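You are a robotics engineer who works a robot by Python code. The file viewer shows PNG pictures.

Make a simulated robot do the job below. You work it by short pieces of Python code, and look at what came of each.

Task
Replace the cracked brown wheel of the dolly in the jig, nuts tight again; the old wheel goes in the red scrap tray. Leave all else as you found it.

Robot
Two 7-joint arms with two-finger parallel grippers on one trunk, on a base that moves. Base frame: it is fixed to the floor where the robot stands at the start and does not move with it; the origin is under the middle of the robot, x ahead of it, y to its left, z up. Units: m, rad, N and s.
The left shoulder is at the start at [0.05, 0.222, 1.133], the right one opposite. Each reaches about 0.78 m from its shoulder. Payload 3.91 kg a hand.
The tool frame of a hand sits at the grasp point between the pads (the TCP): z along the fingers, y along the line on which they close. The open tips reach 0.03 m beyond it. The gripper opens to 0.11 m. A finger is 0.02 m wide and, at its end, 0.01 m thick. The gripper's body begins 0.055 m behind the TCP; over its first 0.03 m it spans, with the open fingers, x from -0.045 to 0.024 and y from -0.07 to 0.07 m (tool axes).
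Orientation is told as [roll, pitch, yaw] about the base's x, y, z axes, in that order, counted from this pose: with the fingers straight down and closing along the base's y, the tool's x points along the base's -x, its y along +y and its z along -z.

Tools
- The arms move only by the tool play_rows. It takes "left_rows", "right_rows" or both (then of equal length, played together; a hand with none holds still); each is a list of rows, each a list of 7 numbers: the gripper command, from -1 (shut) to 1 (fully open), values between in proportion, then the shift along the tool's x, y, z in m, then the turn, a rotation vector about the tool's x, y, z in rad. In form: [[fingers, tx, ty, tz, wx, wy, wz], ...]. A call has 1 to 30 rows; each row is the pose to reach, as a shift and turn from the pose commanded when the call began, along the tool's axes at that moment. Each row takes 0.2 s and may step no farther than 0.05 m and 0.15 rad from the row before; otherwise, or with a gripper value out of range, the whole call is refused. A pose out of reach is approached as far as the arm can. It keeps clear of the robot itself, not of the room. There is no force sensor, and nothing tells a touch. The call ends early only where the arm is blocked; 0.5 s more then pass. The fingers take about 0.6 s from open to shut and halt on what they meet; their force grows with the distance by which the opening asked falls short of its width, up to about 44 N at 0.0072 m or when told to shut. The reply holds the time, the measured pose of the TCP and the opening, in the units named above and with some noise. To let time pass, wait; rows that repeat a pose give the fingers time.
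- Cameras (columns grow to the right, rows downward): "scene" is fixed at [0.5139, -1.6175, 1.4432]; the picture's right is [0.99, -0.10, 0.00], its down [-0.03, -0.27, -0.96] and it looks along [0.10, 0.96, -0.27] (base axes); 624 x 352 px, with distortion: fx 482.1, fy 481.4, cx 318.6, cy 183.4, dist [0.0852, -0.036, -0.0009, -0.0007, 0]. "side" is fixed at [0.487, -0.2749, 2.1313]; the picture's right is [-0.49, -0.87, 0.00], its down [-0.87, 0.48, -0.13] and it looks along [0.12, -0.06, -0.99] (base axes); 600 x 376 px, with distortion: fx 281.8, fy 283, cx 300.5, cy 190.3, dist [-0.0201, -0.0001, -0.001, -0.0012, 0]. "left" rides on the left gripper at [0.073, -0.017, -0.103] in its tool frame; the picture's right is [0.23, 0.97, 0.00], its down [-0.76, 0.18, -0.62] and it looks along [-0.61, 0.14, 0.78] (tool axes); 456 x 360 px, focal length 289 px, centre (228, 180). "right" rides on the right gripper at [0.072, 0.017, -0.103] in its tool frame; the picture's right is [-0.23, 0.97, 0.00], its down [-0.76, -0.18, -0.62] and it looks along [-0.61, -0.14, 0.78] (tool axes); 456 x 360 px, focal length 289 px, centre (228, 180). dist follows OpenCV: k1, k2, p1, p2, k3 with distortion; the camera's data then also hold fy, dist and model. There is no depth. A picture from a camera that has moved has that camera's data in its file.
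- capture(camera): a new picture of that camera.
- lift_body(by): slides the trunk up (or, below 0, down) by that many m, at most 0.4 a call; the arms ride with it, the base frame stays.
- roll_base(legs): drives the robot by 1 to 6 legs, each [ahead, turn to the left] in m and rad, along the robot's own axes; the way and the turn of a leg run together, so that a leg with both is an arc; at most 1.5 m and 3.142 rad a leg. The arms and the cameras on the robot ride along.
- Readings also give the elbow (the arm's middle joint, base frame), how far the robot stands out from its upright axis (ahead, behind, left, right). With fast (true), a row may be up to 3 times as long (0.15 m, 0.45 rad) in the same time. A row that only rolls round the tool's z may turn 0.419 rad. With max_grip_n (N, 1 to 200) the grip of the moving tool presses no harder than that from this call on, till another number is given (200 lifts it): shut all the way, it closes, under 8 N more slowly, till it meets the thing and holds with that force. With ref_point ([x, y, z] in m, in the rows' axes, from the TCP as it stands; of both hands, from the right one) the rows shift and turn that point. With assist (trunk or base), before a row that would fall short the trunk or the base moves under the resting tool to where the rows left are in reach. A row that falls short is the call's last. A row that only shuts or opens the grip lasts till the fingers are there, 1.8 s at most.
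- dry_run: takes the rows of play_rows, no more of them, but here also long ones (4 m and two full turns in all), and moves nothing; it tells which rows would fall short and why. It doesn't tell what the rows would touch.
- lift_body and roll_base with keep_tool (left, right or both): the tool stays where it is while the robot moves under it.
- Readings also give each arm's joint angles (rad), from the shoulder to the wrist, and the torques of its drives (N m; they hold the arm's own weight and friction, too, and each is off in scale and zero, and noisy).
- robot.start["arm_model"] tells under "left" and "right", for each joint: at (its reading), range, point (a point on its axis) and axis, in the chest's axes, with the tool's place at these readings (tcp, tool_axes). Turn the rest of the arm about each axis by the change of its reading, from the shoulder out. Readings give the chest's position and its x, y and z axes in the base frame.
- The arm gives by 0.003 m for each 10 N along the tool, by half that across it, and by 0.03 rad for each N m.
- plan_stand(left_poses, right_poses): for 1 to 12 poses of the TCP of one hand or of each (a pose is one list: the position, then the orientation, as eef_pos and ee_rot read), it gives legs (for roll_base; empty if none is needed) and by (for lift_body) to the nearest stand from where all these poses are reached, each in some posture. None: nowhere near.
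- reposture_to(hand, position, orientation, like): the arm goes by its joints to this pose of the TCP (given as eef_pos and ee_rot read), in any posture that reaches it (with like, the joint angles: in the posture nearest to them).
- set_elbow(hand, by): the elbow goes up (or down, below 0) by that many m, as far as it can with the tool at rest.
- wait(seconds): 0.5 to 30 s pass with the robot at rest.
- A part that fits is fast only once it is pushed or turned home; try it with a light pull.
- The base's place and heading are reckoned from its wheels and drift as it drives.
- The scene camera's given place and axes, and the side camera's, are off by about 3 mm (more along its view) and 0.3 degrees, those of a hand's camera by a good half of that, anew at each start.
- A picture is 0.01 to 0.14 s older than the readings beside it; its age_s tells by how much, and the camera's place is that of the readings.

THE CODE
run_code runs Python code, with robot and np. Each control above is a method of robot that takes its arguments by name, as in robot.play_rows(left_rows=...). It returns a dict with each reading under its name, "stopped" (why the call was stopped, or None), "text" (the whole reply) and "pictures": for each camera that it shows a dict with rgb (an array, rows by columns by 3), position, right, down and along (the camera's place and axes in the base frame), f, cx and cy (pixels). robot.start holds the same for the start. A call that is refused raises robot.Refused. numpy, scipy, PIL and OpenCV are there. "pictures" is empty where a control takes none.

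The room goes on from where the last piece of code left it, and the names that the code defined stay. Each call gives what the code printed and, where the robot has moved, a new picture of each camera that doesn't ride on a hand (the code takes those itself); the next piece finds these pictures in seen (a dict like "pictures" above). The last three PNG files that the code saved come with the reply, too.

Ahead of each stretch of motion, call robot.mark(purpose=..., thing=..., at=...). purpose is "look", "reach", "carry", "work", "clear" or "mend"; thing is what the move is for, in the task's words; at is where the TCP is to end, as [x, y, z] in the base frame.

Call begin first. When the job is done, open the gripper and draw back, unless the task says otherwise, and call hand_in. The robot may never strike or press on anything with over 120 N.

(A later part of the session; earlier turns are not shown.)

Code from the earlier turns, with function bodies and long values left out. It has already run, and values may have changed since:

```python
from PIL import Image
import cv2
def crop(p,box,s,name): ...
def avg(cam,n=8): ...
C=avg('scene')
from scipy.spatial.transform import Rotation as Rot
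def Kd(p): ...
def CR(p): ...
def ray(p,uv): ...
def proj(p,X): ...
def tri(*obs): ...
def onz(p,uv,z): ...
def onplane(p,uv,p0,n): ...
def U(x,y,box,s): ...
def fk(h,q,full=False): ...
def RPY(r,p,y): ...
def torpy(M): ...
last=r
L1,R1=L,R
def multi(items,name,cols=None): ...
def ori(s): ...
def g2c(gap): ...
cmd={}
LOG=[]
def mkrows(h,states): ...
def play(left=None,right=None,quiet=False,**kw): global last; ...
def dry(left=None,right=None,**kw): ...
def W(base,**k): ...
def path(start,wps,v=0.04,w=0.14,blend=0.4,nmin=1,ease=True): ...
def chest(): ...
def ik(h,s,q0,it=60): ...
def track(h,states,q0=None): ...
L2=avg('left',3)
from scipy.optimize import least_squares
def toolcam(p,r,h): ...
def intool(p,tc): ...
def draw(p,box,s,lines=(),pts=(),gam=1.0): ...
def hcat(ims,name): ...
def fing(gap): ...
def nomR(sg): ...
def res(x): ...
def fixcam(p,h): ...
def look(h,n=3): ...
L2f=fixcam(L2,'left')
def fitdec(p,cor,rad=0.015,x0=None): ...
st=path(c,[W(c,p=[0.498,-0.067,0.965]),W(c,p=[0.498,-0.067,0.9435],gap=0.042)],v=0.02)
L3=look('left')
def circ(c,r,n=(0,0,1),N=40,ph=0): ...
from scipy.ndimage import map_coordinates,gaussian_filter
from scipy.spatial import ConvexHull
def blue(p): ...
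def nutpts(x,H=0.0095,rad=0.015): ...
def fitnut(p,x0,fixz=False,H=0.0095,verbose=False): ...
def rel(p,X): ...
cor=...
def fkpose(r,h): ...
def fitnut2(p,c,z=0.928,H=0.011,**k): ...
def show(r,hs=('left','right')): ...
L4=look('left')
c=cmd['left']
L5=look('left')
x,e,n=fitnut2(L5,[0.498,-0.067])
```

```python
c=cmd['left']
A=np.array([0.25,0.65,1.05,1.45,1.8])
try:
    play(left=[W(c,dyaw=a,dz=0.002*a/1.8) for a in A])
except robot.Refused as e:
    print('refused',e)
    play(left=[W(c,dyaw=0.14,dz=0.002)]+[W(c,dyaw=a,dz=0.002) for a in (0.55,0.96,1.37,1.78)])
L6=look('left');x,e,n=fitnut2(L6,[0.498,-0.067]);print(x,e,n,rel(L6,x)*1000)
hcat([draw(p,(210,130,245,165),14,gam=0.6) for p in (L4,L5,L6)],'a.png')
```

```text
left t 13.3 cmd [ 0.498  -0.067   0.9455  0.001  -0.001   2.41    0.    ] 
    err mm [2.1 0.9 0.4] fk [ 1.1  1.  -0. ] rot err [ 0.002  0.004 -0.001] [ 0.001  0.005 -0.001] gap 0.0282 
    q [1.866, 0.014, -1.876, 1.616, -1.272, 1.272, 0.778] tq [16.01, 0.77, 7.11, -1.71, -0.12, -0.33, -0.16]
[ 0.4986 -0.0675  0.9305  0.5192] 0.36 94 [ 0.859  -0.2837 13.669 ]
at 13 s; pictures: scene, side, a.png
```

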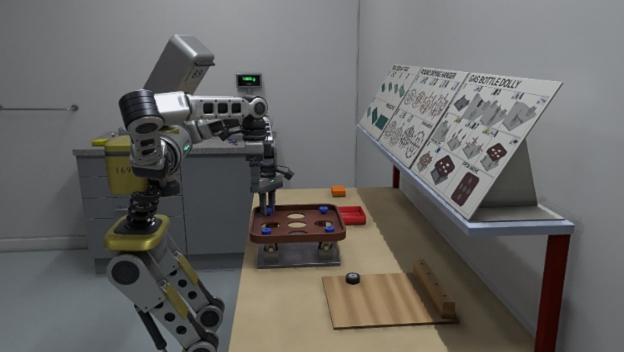

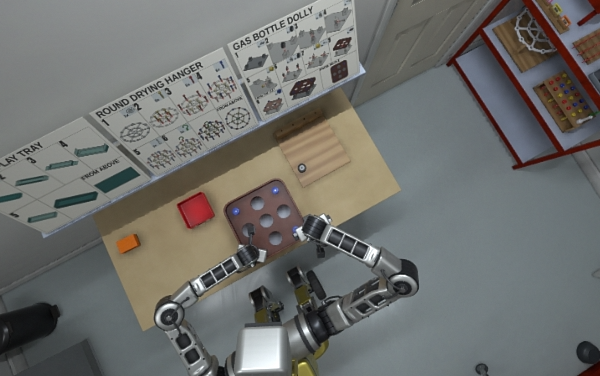

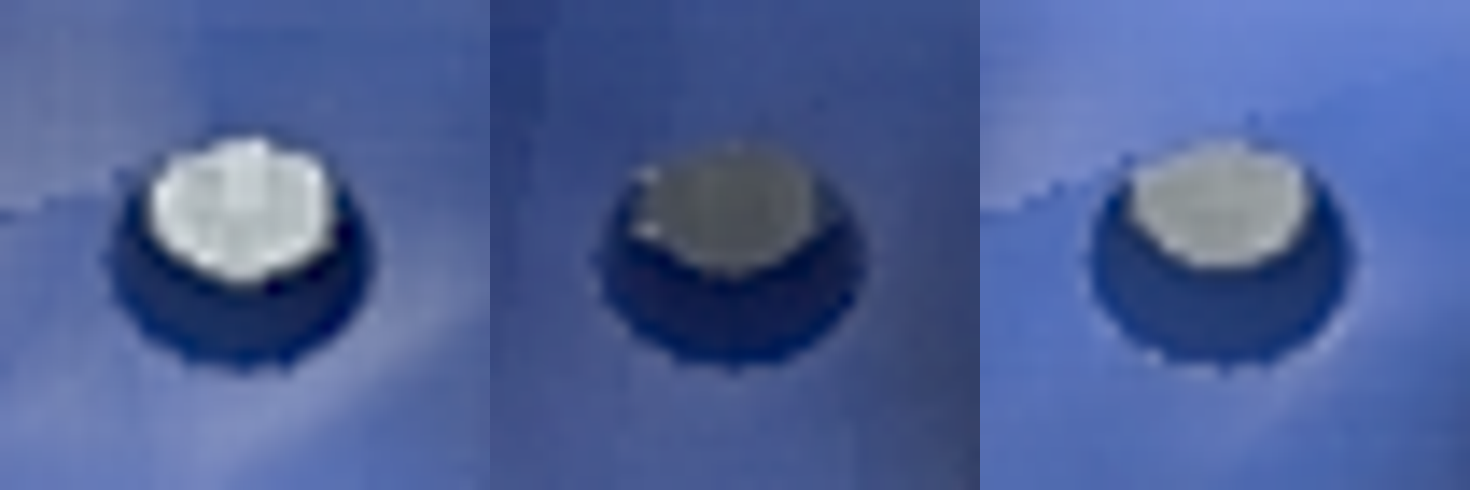

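```python
c=cmd['left']
A=np.array([0.25,0.65,1.05,1.45,1.85,2.1])
play(left=[W(c,dyaw=a,dz=0.003*a/2.1) for a in A])
L7=look('left');x,e,n=fitnut2(L7,[0.498,-0.067]);print(x,e,n,rel(L7,x)*1000)
hcat([draw(p,(210,130,245,165),14,gam=0.6) for p in (L4,L6,L7)],'a.png')
hcat([draw(p,(135,70,335,220),4,gam=0.7) for p in (L6,L7)],'b.png')
print(last['text'])
```

```text
left t 15.1 cmd [ 0.498  -0.067   0.9485  0.001  -0.001   4.51    0.    ] 
    err mm [ 0.8  0.4 -1. ] fk [ 2.1 -0.4  1.2] rot err [-0.003  0.008  0.002] [-0.004  0.007  0.004] gap 0.0282 
    q [2.065, -0.061, -2.072, 1.616, -1.026, 1.08, 2.78] tq [16.31, 3.51, 6.66, -3.24, 0.07, 0.09, -0.17]
[ 0.4966 -0.0669  0.932   0.1166] 0.36 91 [-0.4081 -0.0376 16.0699]
t: 15.1
left_eef_pos: [0.4988, -0.0666, 0.9475]
left_ee_rot: [-0.007, -0.003, -1.771]
left_finger_gap: 0.0282
left_joint angles: [2.065, -0.061, -2.072, 1.616, -1.026, 1.08, 2.78]
left_joint torques: [16.31, 3.51, 6.66, -3.24, 0.07, 0.09, -0.17]
left_elbow: [0.4432, 0.1855, 1.2635]
right_eef_pos: [0.4729, -0.3115, 1.1082]
right_ee_rot: [0.0, -0.001, -0.001]
right_finger_gap: 0.1101
right_joint angles: [-0.168, 2.182, 0.436, 1.998, -0.934, 1.51, -2.545]
right_joint torques: [5.81, 5.65, 4.29, -2.84, 0.03, 0.01, 0.02]
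right_elbow: [0.2258, -0.4588, 1.3052]
left joints allow a turn about the tool's z of: [5.934, -0.524]
trunk travel left (down, up): [-0.375, 0.107]
robot x, y, heading: [0.1289, 0.0012, 0.002]
stands out: [0.432, 0.293, 0.293, 0.536]
chest position: [0.1277, -0.0001, 1.134]
chest axes: [[1.0, -0.0005, -0.0004], [0.0005, 1.0, 0.0001], [0.0004, -0.0001, 1.0]]
at 16 s; pictures: scene, side, a.png, b.png
```

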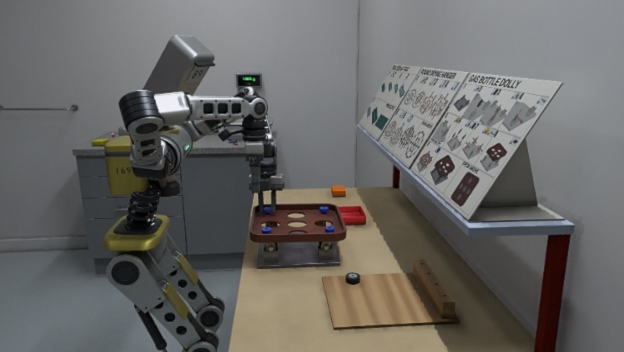

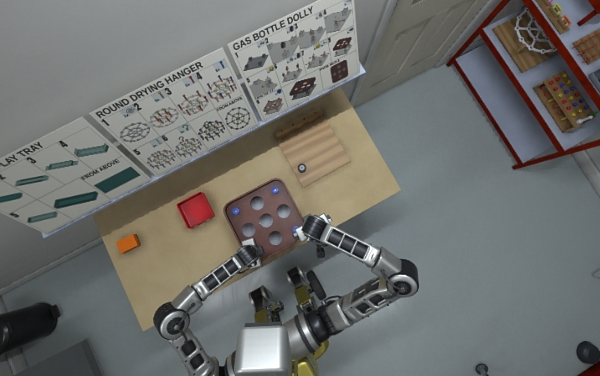

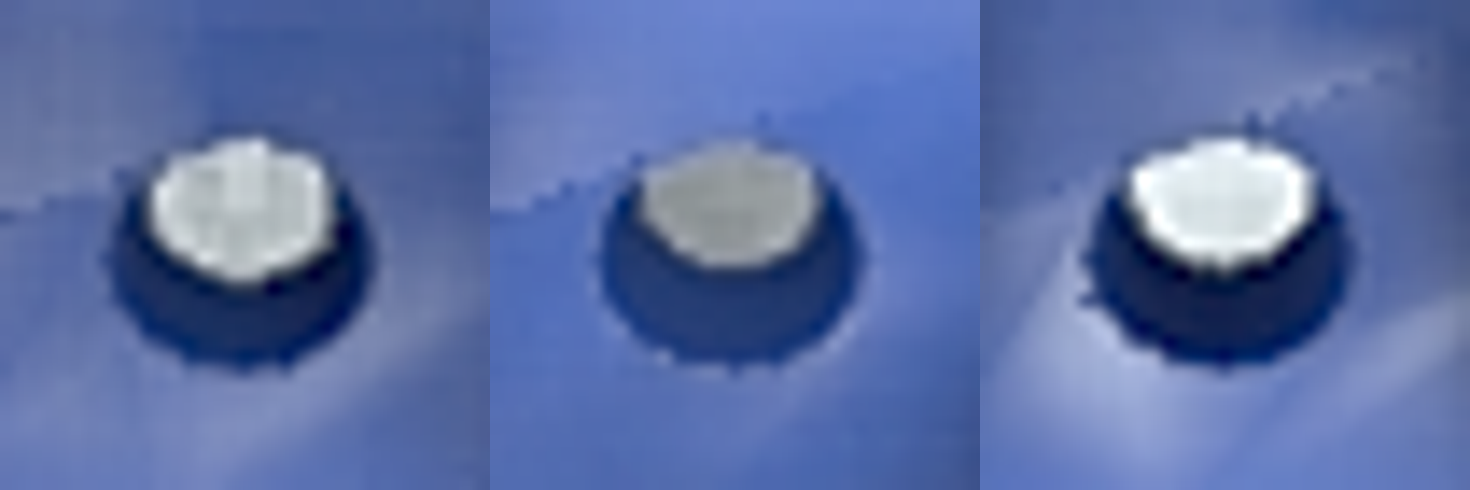

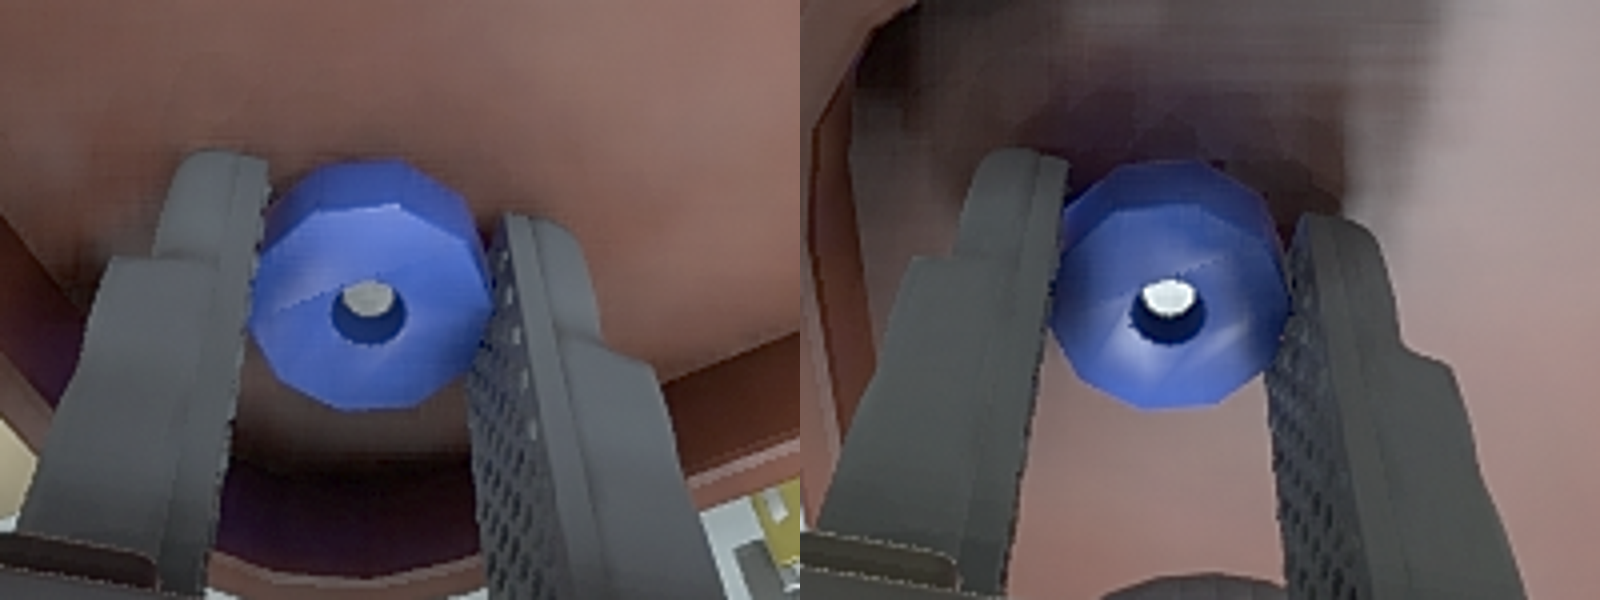

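```python
C1=avg('scene',10)
def shift(a,b,box):
    A=cv2.cvtColor(a['rgb'],cv2.COLOR_RGB2GRAY).astype(np.float32);B=cv2.cvtColor(b['rgb'],cv2.COLOR_RGB2GRAY).astype(np.float32)
    ys,xs=np.mgrid[box[1]:box[3],box[0]:box[2]];t=A[ys,xs]
    f=lambda x:(x[2]*map_coordinates(B,[ys+x[1],xs+x[0]],order=3)+x[3]-t).ravel()
    s=least_squares(f,[0.01,0.01,1,0],diff_step=1e-2,loss='soft_l1',f_scale=3);return np.round(s.x[:2],2)
for nm,b in [('far rim mid',(283,201,315,222)),('FL nut',(318,202,340,216)),('near-left rim',(248,206,256,230)),('NR corner',(248,228,276,246)),('FR corner',(322,224,350,243)),('NR caster',(262,244,280,256)),('jig',(255,260,345,272)),('NL cap',(260,221,280,227))]:
    print(nm,shift(C,C1,b))
hcat([draw(p,(245,195,305,275),12,gam=0.55) for p in (C,C1)],'a.png')
```

```text
far rim mid [ 0.16 -0.54]
FL nut [ 0.23 -0.17]
near-left rim [ 0.16 -1.17]
NR corner [ 0.19 -0.85]
FR corner [0.24 0.05]
NR caster [ 0.05 -0.49]
jig [ 0.07 -0.02]
NL cap [ 0.07 -1.  ]
at 16 s; pictures: a.png
```

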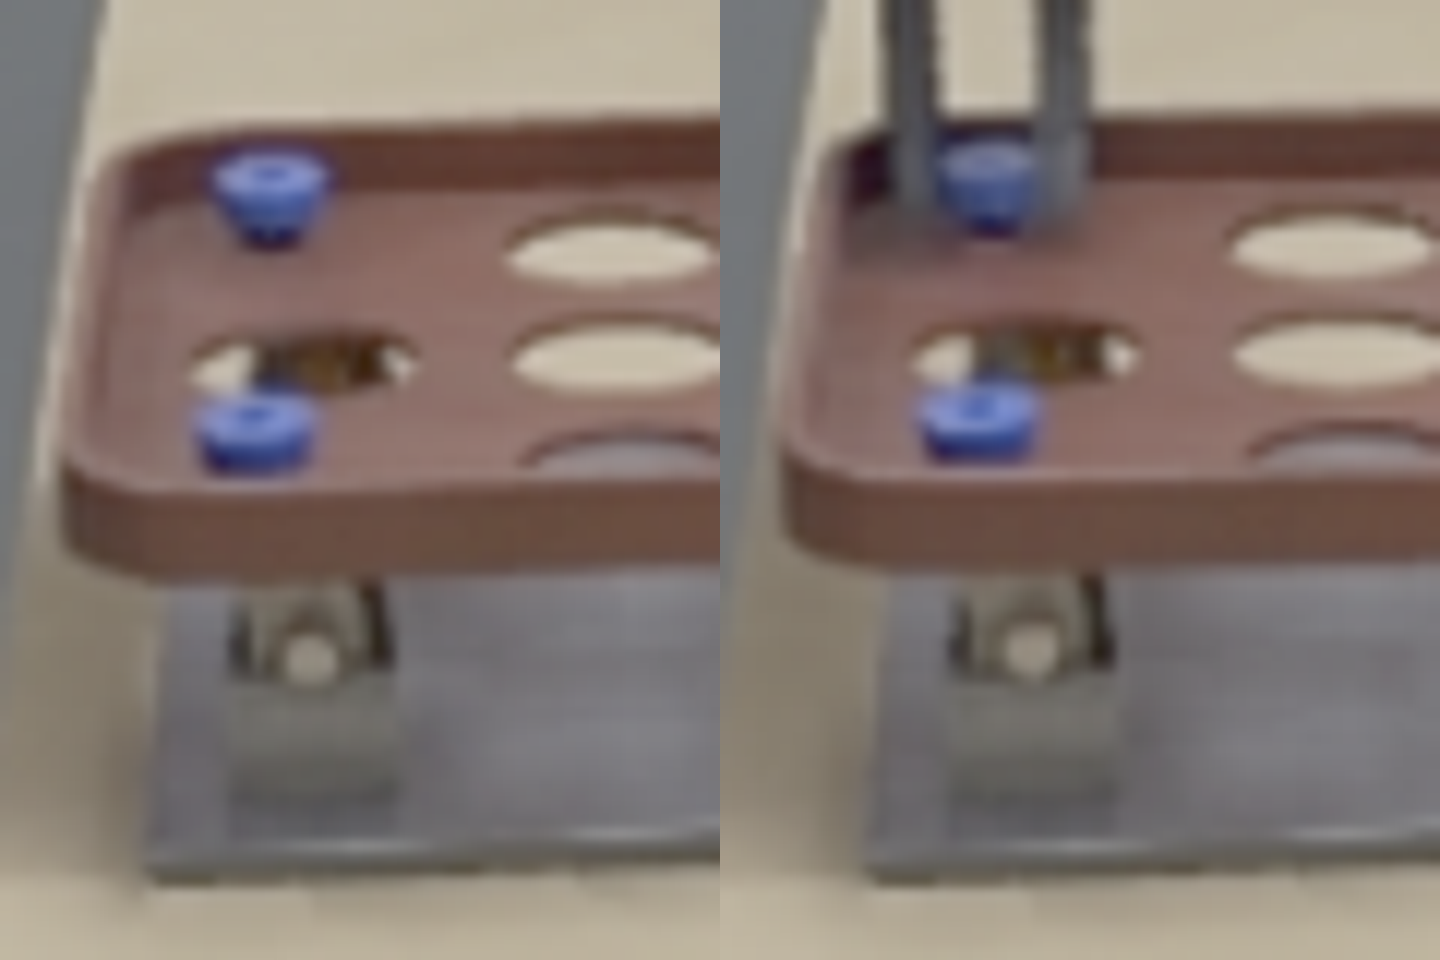

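```python
def roll(c,dy,dz=0,w=0.41,first=0.25,lastw=0.2):
    n=1
    while True:
        sp=np.full(n,w)
        if n>=2:sp[0]=first;sp[-1]=lastw
        if sp.sum()>=abs(dy):break
        n+=1
    t=np.cumsum(sp)/sp.sum()
    return [W(c,dyaw=dy*x,dz=dz*x) for x in t]
c=cmd['left']
c1=W(c,z=0.9448);c2=W(c1,gap=0.039)
rw=roll(c2,-9*np.pi/5)
play(left=[c1,c2]+rw)
L8=look('left');x,e,n=fitnut2(L8,[0.498,-0.067]);print(x,e,n,rel(L8,x)*1000)
C2=avg('scene',6)
def deckchk(C2):
    print({nm:tuple(map(float,shift(C,C2,b))) for nm,b in [('FL',(318,202,340,216)),('NLrim',(248,206,256,230)),('NR',(248,228,276,246)),('FR',(322,224,350,243)),('jig',(255,260,345,272))]})
deckchk(C2)
hcat([draw(p,(135,70,335,220),4,gam=0.7) for p in (L3,L8)],'b.png')
```

```text
left t 20.1 cmd [ 0.498  -0.067   0.9448  0.001  -0.001  -1.1449  0.039 ] 
    err mm [1.3 0.9 1.2] fk [ 0.7  1.  -0.4] rot err [-0.006  0.004 -0.   ] [-0.004  0.005  0.   ] gap 0.0392 
    q [1.689, 0.059, -1.681, 1.623, -1.454, 1.459, -2.735] tq [14.93, -0.26, 6.42, -0.82, 0.12, 0.0, -0.1]
[ 0.4984 -0.0677  0.9296  0.0935] 0.17 89 [-0.4434  0.3323 16.7006]
{'FL': (0.06, 0.0), 'NLrim': (0.1, -0.17), 'NR': (-0.02, -0.01), 'FR': (0.01, 0.0), 'jig': (0.06, -0.01)}
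at 20 s; pictures: scene, side, b.png
```

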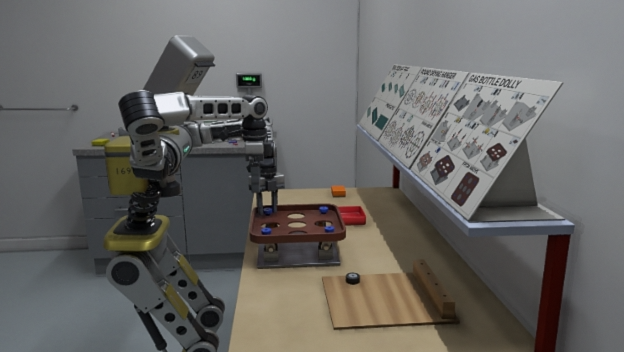

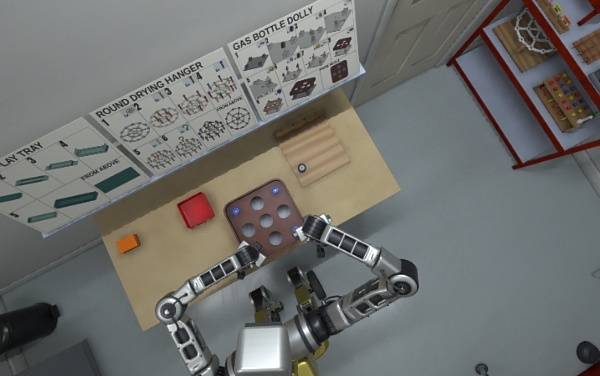

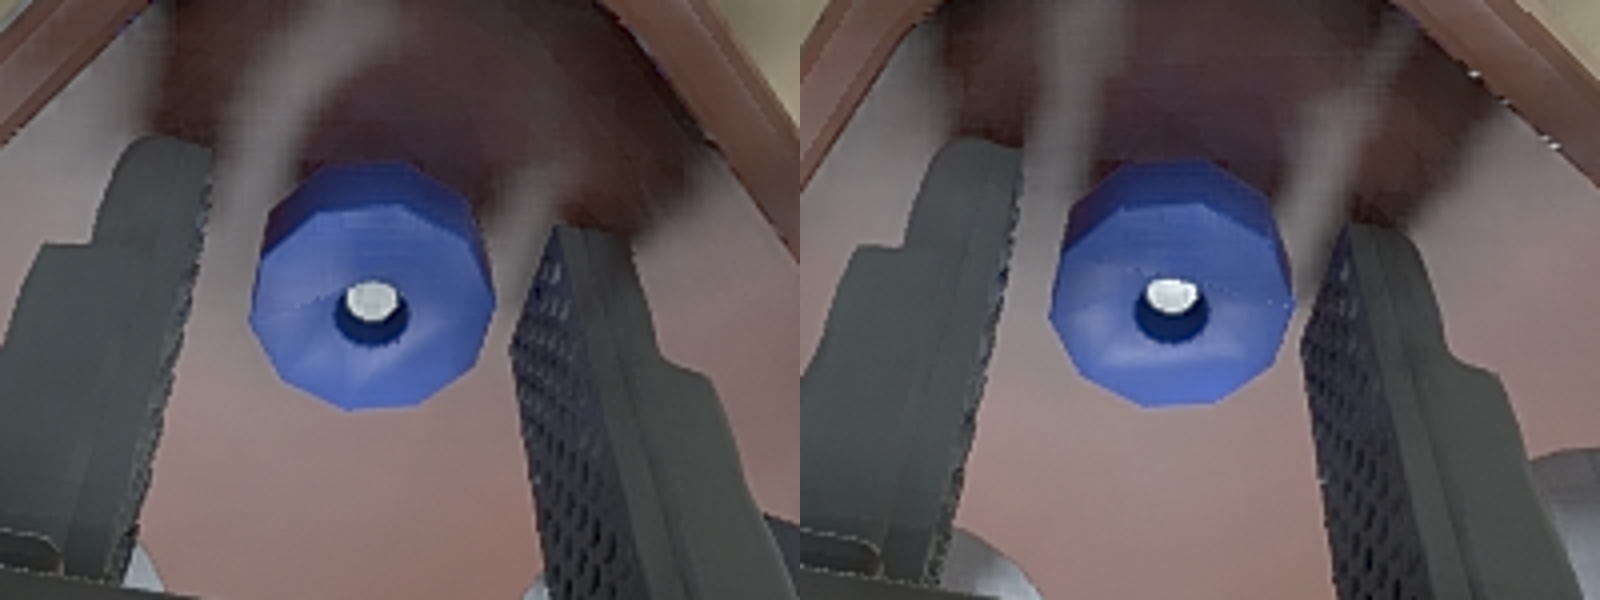

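```python
c=W(cmd['left'],gap=0)
play(left=[c]+roll(c,2.8,0.0025))
L9=look('left');deckchk(avg('scene',6))
hcat([draw(p,(210,130,245,165),14,gam=0.6) for p in (L4,L8,L9)],'a.png')
```

```text
left t 22.6 cmd [ 0.498  -0.067   0.9473  0.001  -0.001   1.6551  0.    ] 
    err mm [2.5 0.8 0. ] fk [2.5 0.8 0.2] rot err [-0.002  0.004  0.009] [-0.004  0.003  0.007] gap 0.027 
    q [1.806, 0.037, -1.81, 1.621, -1.339, 1.332, 0.049] tq [16.7, 0.36, 7.2, -1.68, 0.13, -0.05, -0.05]
{'FL': (0.07, 0.01), 'NLrim': (0.11, -0.3), 'NR': (0.02, -0.15), 'FR': (0.06, 0.02), 'jig': (0.07, -0.02)}
at 23 s; pictures: scene, side, a.png
```

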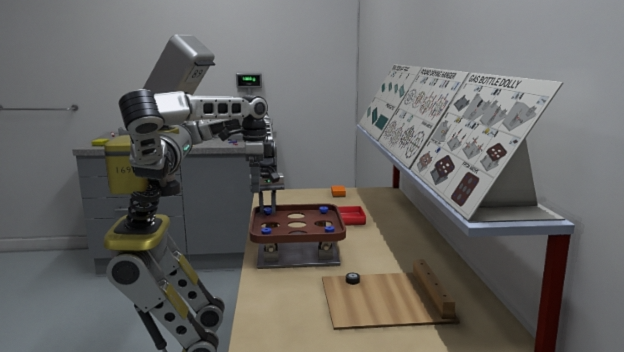

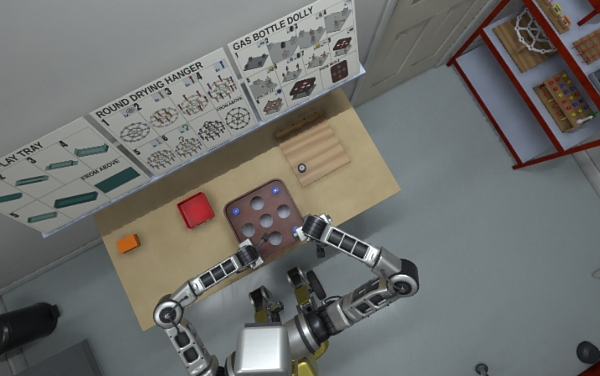

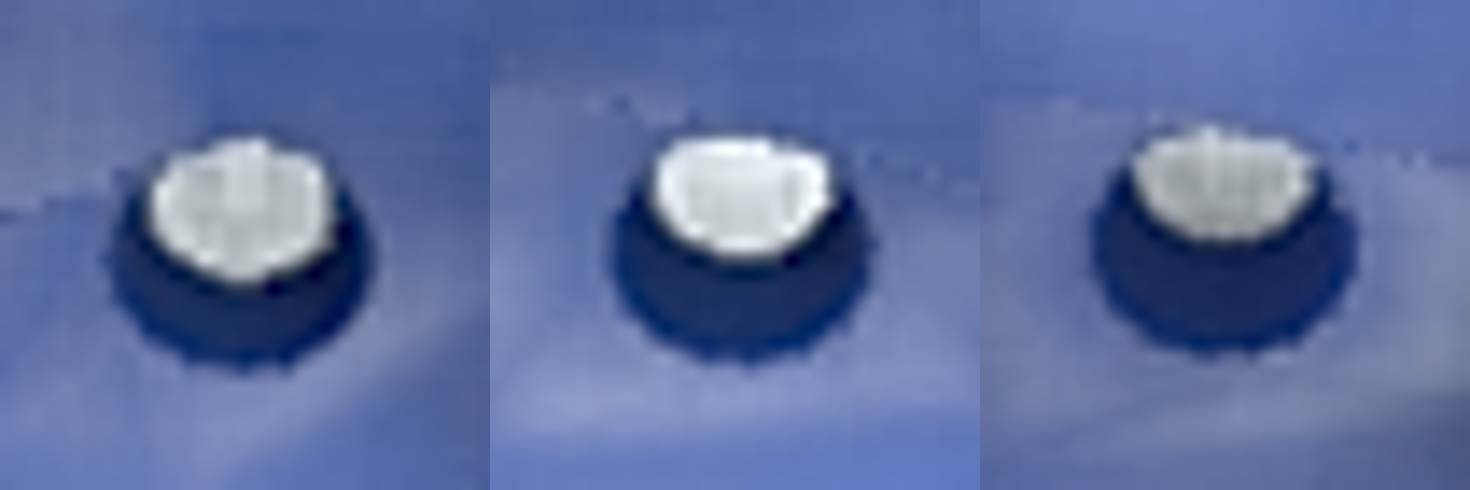

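```python
c=cmd['left']
play(left=roll(c,9*np.pi/5-2.8,0.0015))
L10=look('left');deckchk(avg('scene',6))
hcat([draw(p,(210,130,245,165),14,gam=0.6) for p in (L4,L9,L10)],'a.png')
```

```text
left t 24.5 cmd [ 0.498  -0.067   0.9488  0.001  -0.001   4.51    0.    ] 
    err mm [ 2.4  0.7 -0.3] fk [ 2.4  1.4 -0.1] rot err [-0.005  0.01   0.003] [-0.005  0.008  0.004] gap 0.027 
    q [2.065, -0.059, -2.07, 1.616, -1.025, 1.082, 2.779] tq [17.0, 3.34, 6.05, -3.95, -0.19, -0.03, -0.11]
{'FL': (0.24, -0.01), 'NLrim': (0.09, -0.58), 'NR': (0.11, -0.52), 'FR': (0.17, 0.02), 'jig': (0.06, -0.02)}
at 25 s; pictures: scene, side, a.png
```

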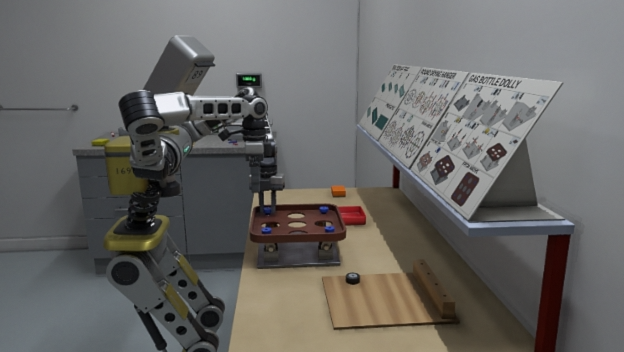

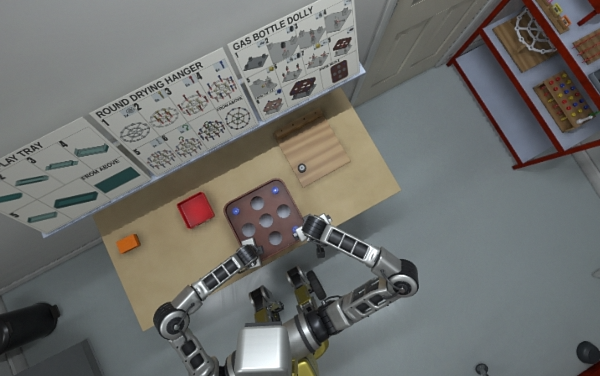

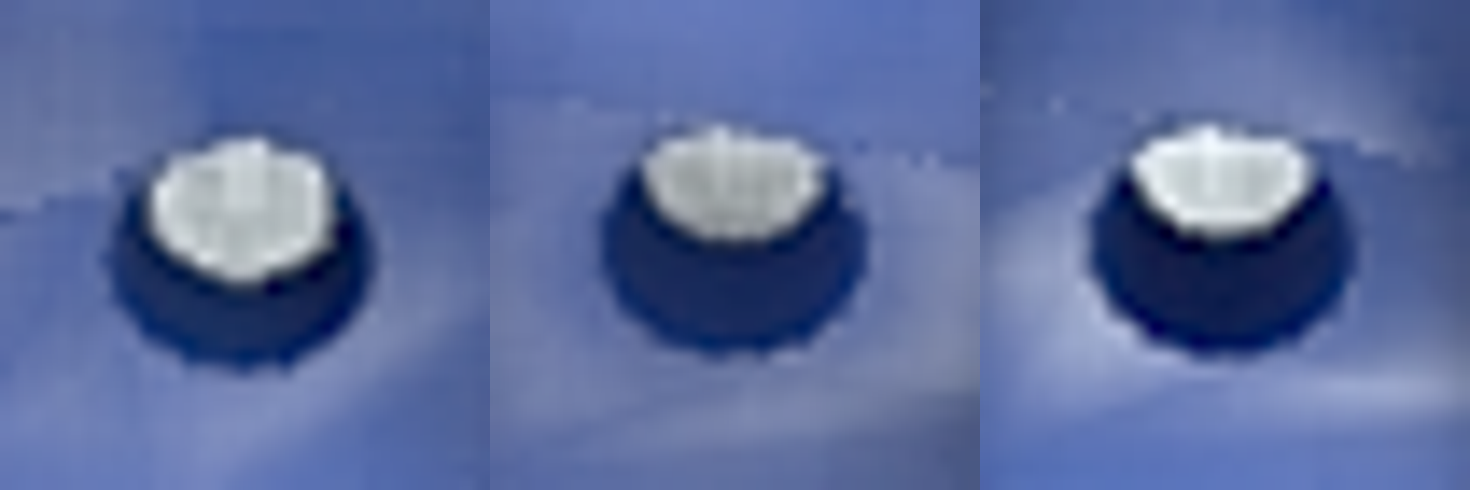

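```python
c=cmd['left']
c1=W(c,z=0.9455);c2=W(c1,gap=0.039)
rw=roll(c2,-9*np.pi/5)
c3=W(rw[-1],gap=0)
play(left=[c1,c2]+rw+[c3]+roll(c3,2.8,0.003))
L11=look('left');deckchk(avg('scene',6))
hcat([draw(p,(210,125,245,165),14,gam=0.6) for p in (L4,L10,L11)],'a.png')
```

```text
left t 31.5 cmd [ 0.498  -0.067   0.9485  0.001  -0.001   1.6551  0.    ] 
    err mm [ 1.3  0.1 -1.8] fk [ 2.3 -0.2 -0.9] rot err [0.003 0.003 0.001] [0.    0.001 0.   ] gap 0.0269 
    q [1.805, 0.033, -1.806, 1.618, -1.342, 1.34, 0.045] tq [17.86, 0.51, 7.91, -1.56, -0.13, -0.04, -0.09]
{'FL': (0.12, -0.19), 'NLrim': (0.11, -0.5), 'NR': (0.06, -0.1), 'FR': (0.08, 0.04), 'jig': (0.05, -0.01)}
at 31 s; pictures: scene, side, a.png
```

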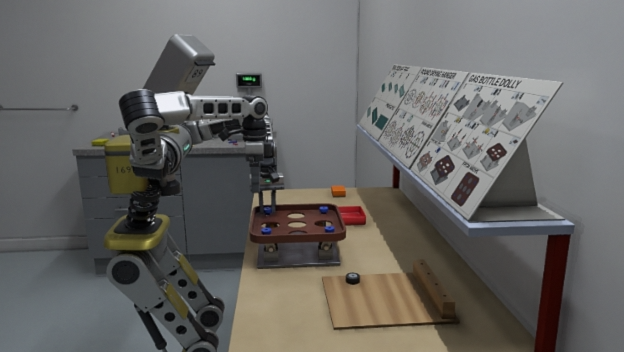

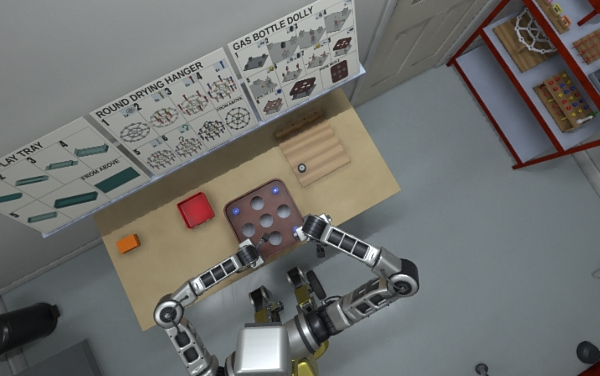

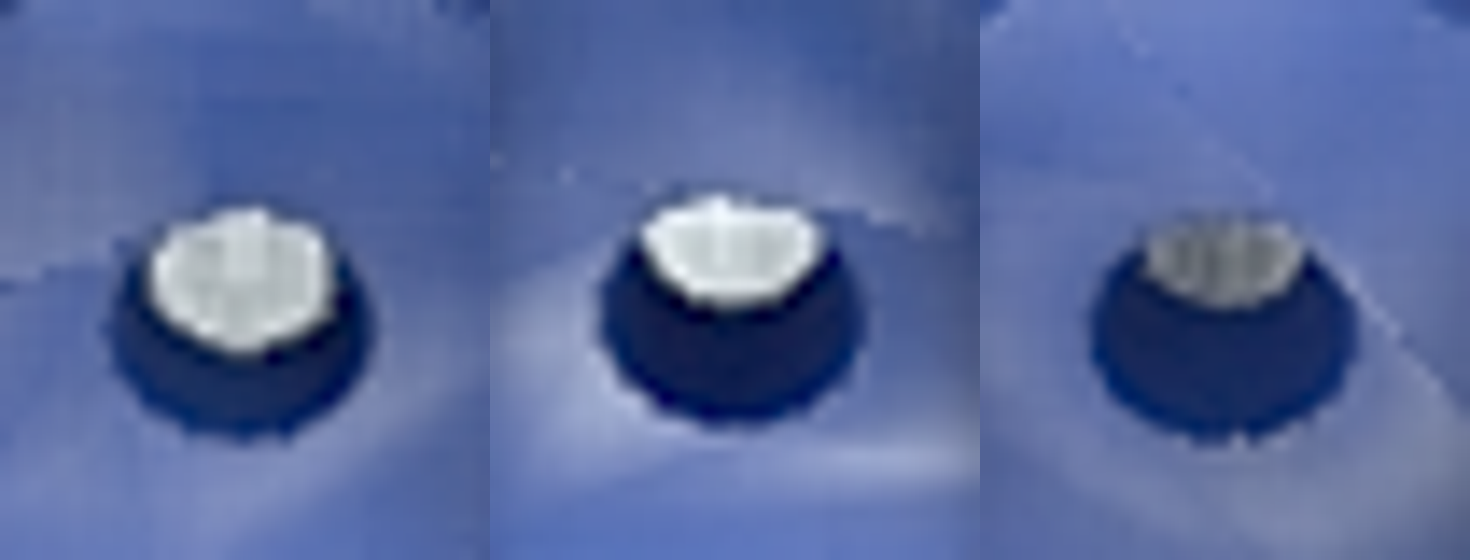

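```python
c=cmd['left']
play(left=roll(c,9*np.pi/5-2.8,0.001))
L12=look('left');deckchk(avg('scene',6))
hcat([draw(p,(210,125,245,165),14,gam=0.6) for p in (L4,L11,L12)],'a.png')
```

```text
left t 33.4 cmd [ 0.498  -0.067   0.9495  0.001  -0.001   4.51    0.    ] 
    err mm [ 1.4 -0.1 -1.2] fk [ 1.1 -0.7 -0.1] rot err [-0.005  0.001  0.002] [-0.004  0.001  0.   ] gap 0.0269 
    q [2.058, -0.056, -2.058, 1.623, -1.047, 1.089, 2.794] tq [16.93, 2.73, 5.43, -3.0, 0.07, 0.52, -0.09]
{'FL': (0.18, -0.21), 'NLrim': (0.06, -0.61), 'NR': (0.1, -0.2), 'FR': (0.12, 0.06), 'jig': (0.06, -0.01)}
at 34 s; pictures: scene, side, a.png
```

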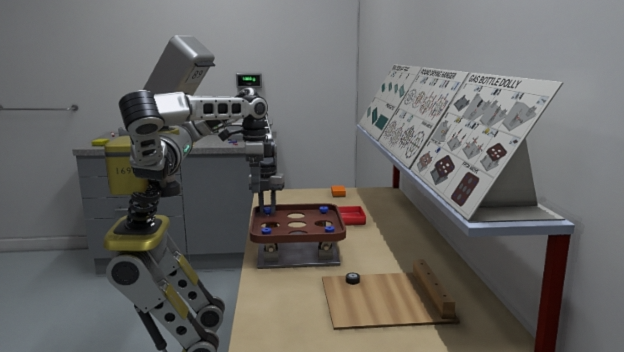

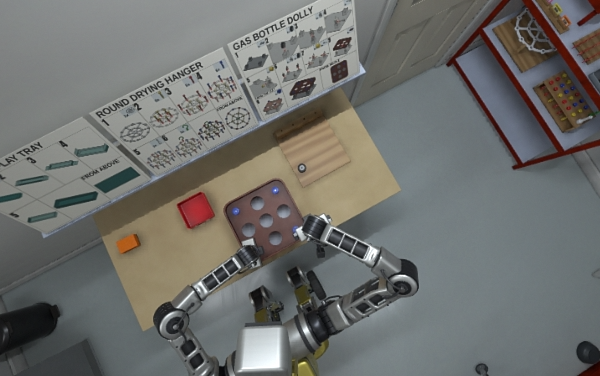

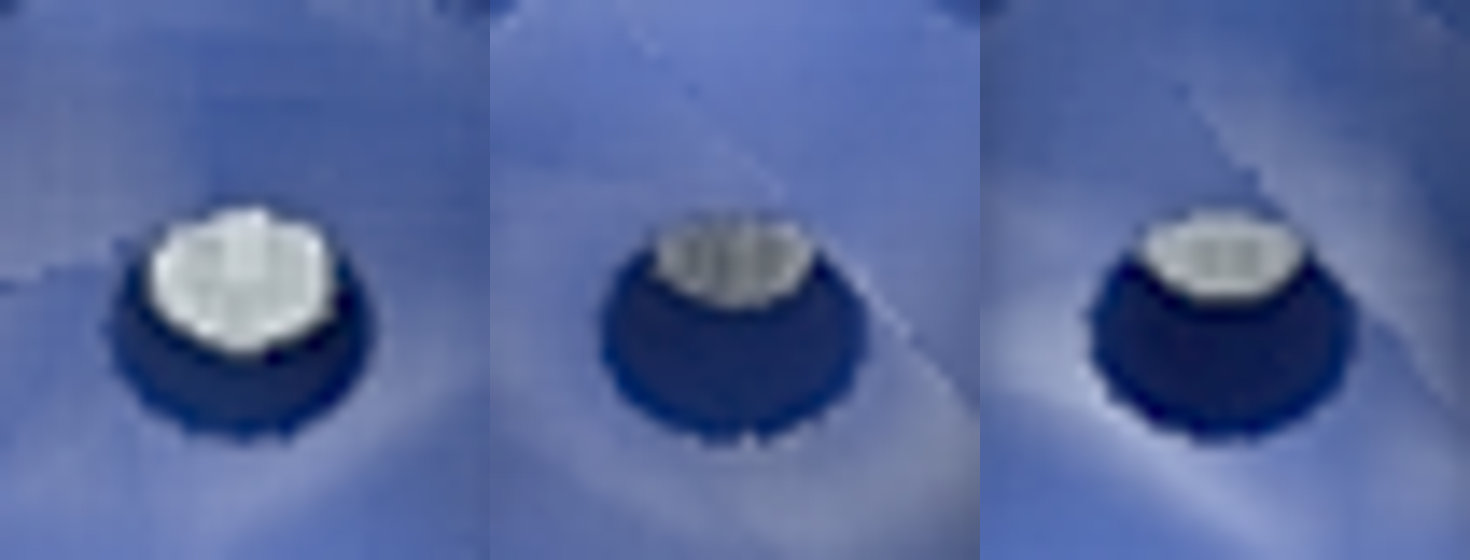

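```python
zrest=0.9464;turned=5.47+2*9*np.pi/5
def unstroke(pre=0.0028):
    global zrest,turned
    c=cmd['left']
    c1=W(c,z=zrest);c2=W(c1,gap=0.039)
    rw=roll(c2,-9*np.pi/5)
    c3=W(rw[-1],gap=0)
    fw=roll(c3,9*np.pi/5,0.00113)
    for i,s in enumerate(fw): s[2]+=pre*np.clip((i-len(fw)+6)/5,0.15,1)
    play(left=[c1,c2]+rw+[c3]+fw)
    zrest+=0.00113;turned+=9*np.pi/5
    p=look('left');deckchk(avg('scene',6));print('turns',turned/2/np.pi)
    return p
L13=unstroke()
hcat([draw(p,(210,125,245,165),14,gam=0.6) for p in (L4,L12,L13)],'a.png')
```

```text
left t 42.0 cmd [ 0.498  -0.067   0.9503  0.001  -0.001   4.51    0.    ] 
    err mm [ 1.3  0.2 -1.4] fk [ 1.5  1.1 -1.9] rot err [-0.003  0.     0.002] [-0.004 -0.001  0.005] gap 0.0279 
    q [2.058, -0.054, -2.061, 1.625, -1.049, 1.086, 2.798] tq [17.11, 2.77, 6.35, -3.15, 0.24, 0.24, -0.11]
{'FL': (0.16, -0.14), 'NLrim': (0.08, -0.65), 'NR': (0.11, -0.5), 'FR': (0.16, 0.03), 'jig': (0.06, -0.02)}
turns 3.5705775387126675
at 43 s; pictures: scene, side, a.png
```

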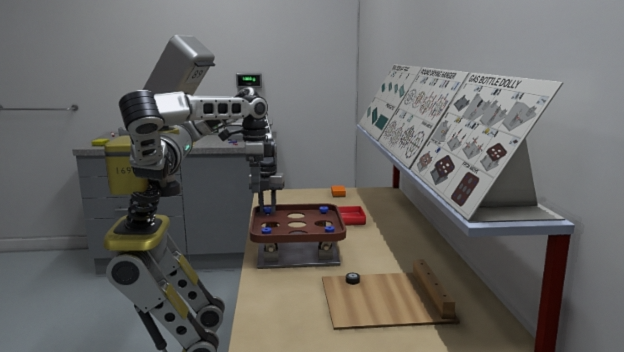

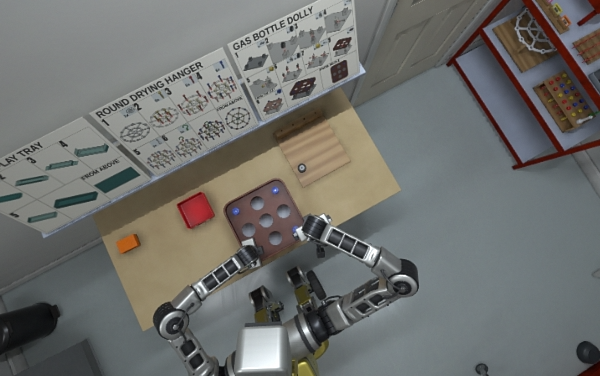

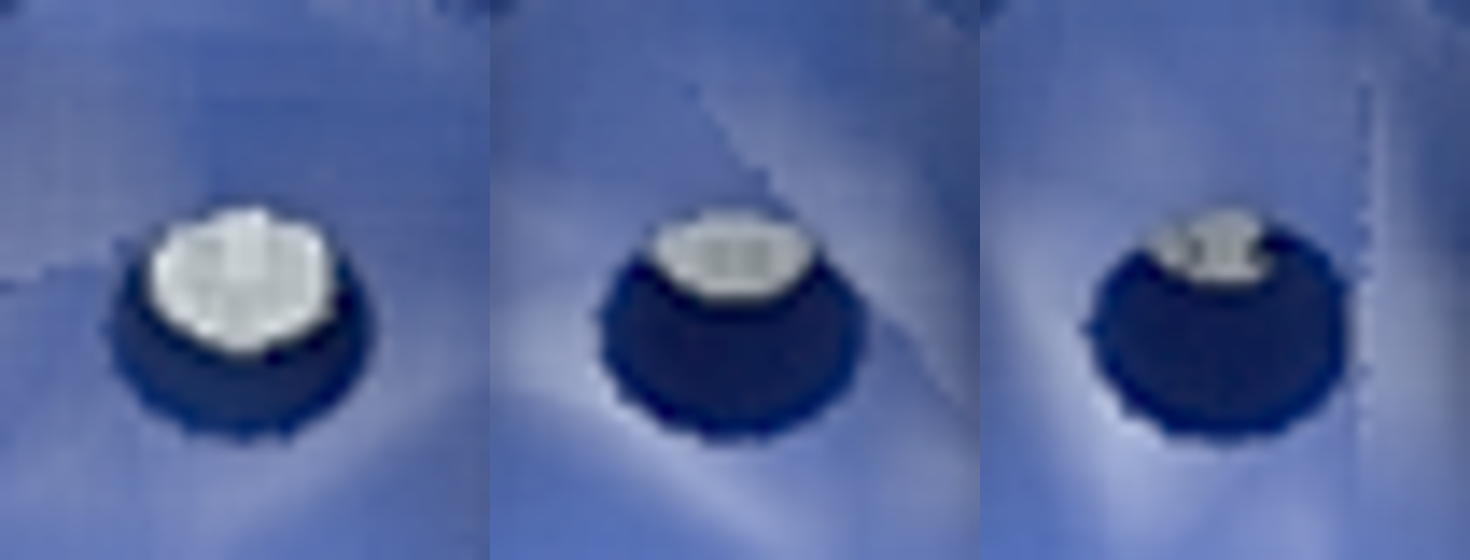

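```python
C3=avg('scene',40)
def enh(p,box,s,gain=3.0,sat=1.0,gam=0.8):
    a=p['rgb'][box[1]:box[3],box[0]:box[2]].astype(float);m=a.mean(2,keepdims=True);a=m+(a-m)*sat
    a=np.clip(a*gain/255,0,1)**gam*255
    return Image.fromarray(a.astype(np.uint8)).resize(((box[2]-box[0])*s,(box[3]-box[1])*s),Image.BICUBIC)
hcat([enh(C,(256,215,286,260),16),enh(C3,(256,215,286,260),16),enh(C3,(310,213,340,258),16)],'a.png')
for nm,p in(('C',C),('C3',C3)):
    print(nm);print(p['rgb'][224:226,265:279].mean(0).round().astype(int).T);print(p['rgb'][222:224,314:328].mean(0).round().astype(int).T)
ims=[draw(p,(0,0,456,260),1,gam=0.6) for p in (L3,L5,L6,L7,L9,L11)]
o=Image.new('RGB',(456*3,520))
for i,m in enumerate(ims):o.paste(m,(456*(i%3),260*(i//3)))
o.save('b.png')
```

```text
C
[[111  46  23  24  26  32  34  32  29  24  19  32  84 108]
 [ 99  36  14  16  14  18  18  17  15  12   8  20  70  90]
 [ 86  29  11  12  10   9   8   7   7   6   2  14  61  80]]
[[ 74  49  48  48  40  35  34  35  38  46  34  58 122 127]
 [ 47  26  30  32  24  17  17  19  25  36  25  47 110 113]
 [ 42  22  26  28  19   9   7  10  18  30  18  36  94  96]]
C3
[[104  42  24  26  32  38  33  36  35  27  22  35  90 122]
 [ 93  32  17  19  24  26  17  18  18  14  10  22  76 104]
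 [ 82  28  16  18  19  18   6   7  10   7   4  16  66  93]]
[[ 76  46  44  41  34  35  36  34  36  44  34  49 120 124]
 [ 48  22  24  24  17  17  18  18  24  33  24  38 108 110]
 [ 42  16  19  20  12  10  10  10  16  28  18  29  94  94]]
at 43 s; pictures: a.png, b.png
```

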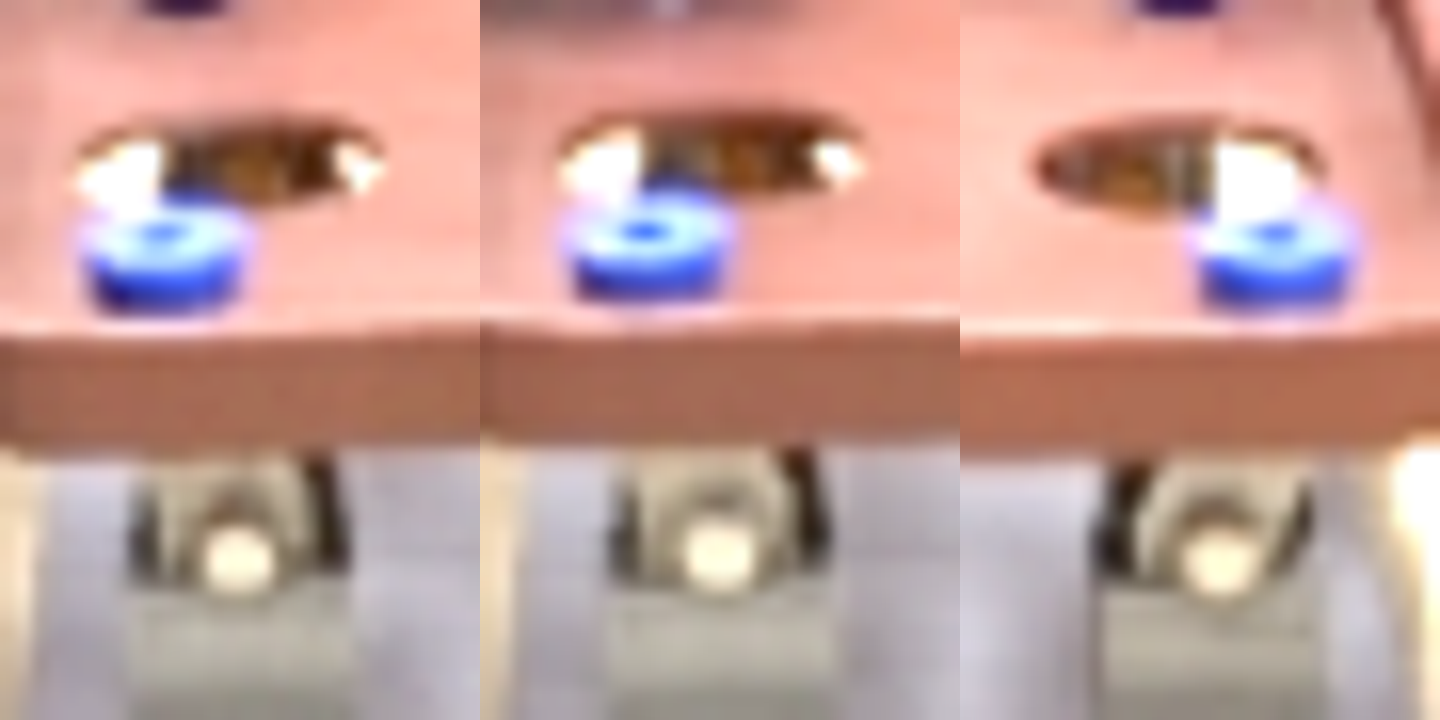

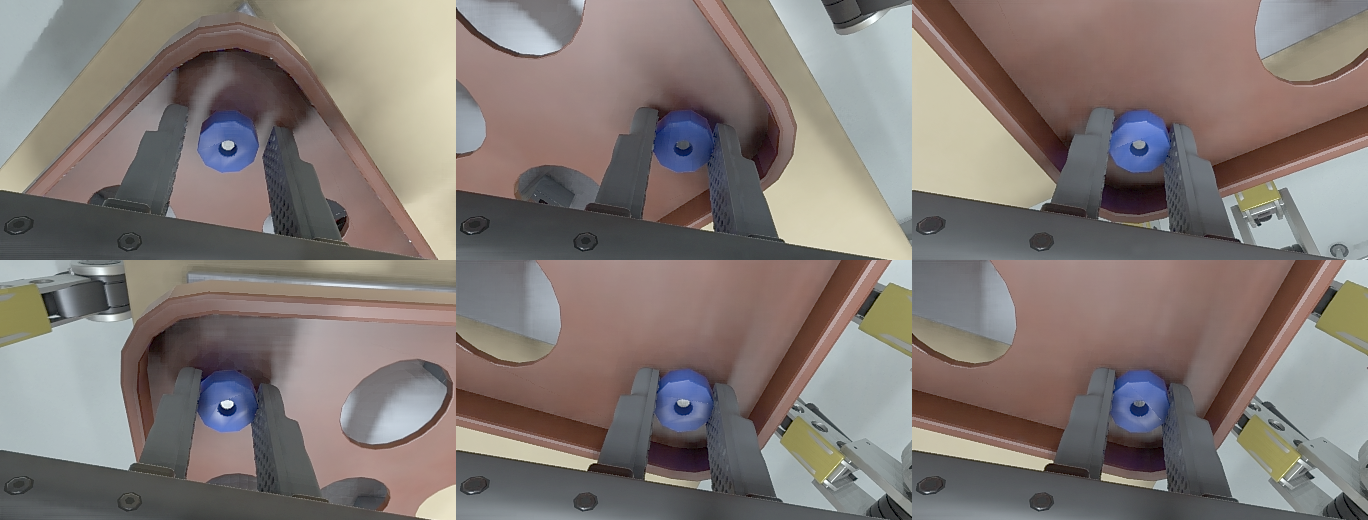

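```python
hcat([enh(L3,(300,185,360,245),8,gain=2.5),enh(L8,(300,175,380,245),7,gain=2.5),enh(L2,(300,155,350,215),8,gain=2.5)],'a.png')
hcat([enh(L5,(50,155,150,215),7,gain=2.5),enh(R1,(270,105,335,160),10,gain=2.5)],'b.png')
def caster(c,z=0.856):
    return [circ([c[0],c[1]+d,z],0.02,n=(0,1,0)) for d in(-0.01,0.01)]
cs=[[0.497,-0.066],[0.687,-0.069],[0.495,-0.256],[0.685,-0.259]]
hcat([draw(L3,(280,165,380,255),7,sum([caster(c) for c in cs[1:2]],[]),gam=0.5),draw(C3,(250,205,345,265),8,sum([caster(np.array(c)+[0,0.001],0.852) for c in cs],[]),gam=0.5)],'c.png')
```

```text
at 43 s; pictures: a.png, b.png, c.png
```

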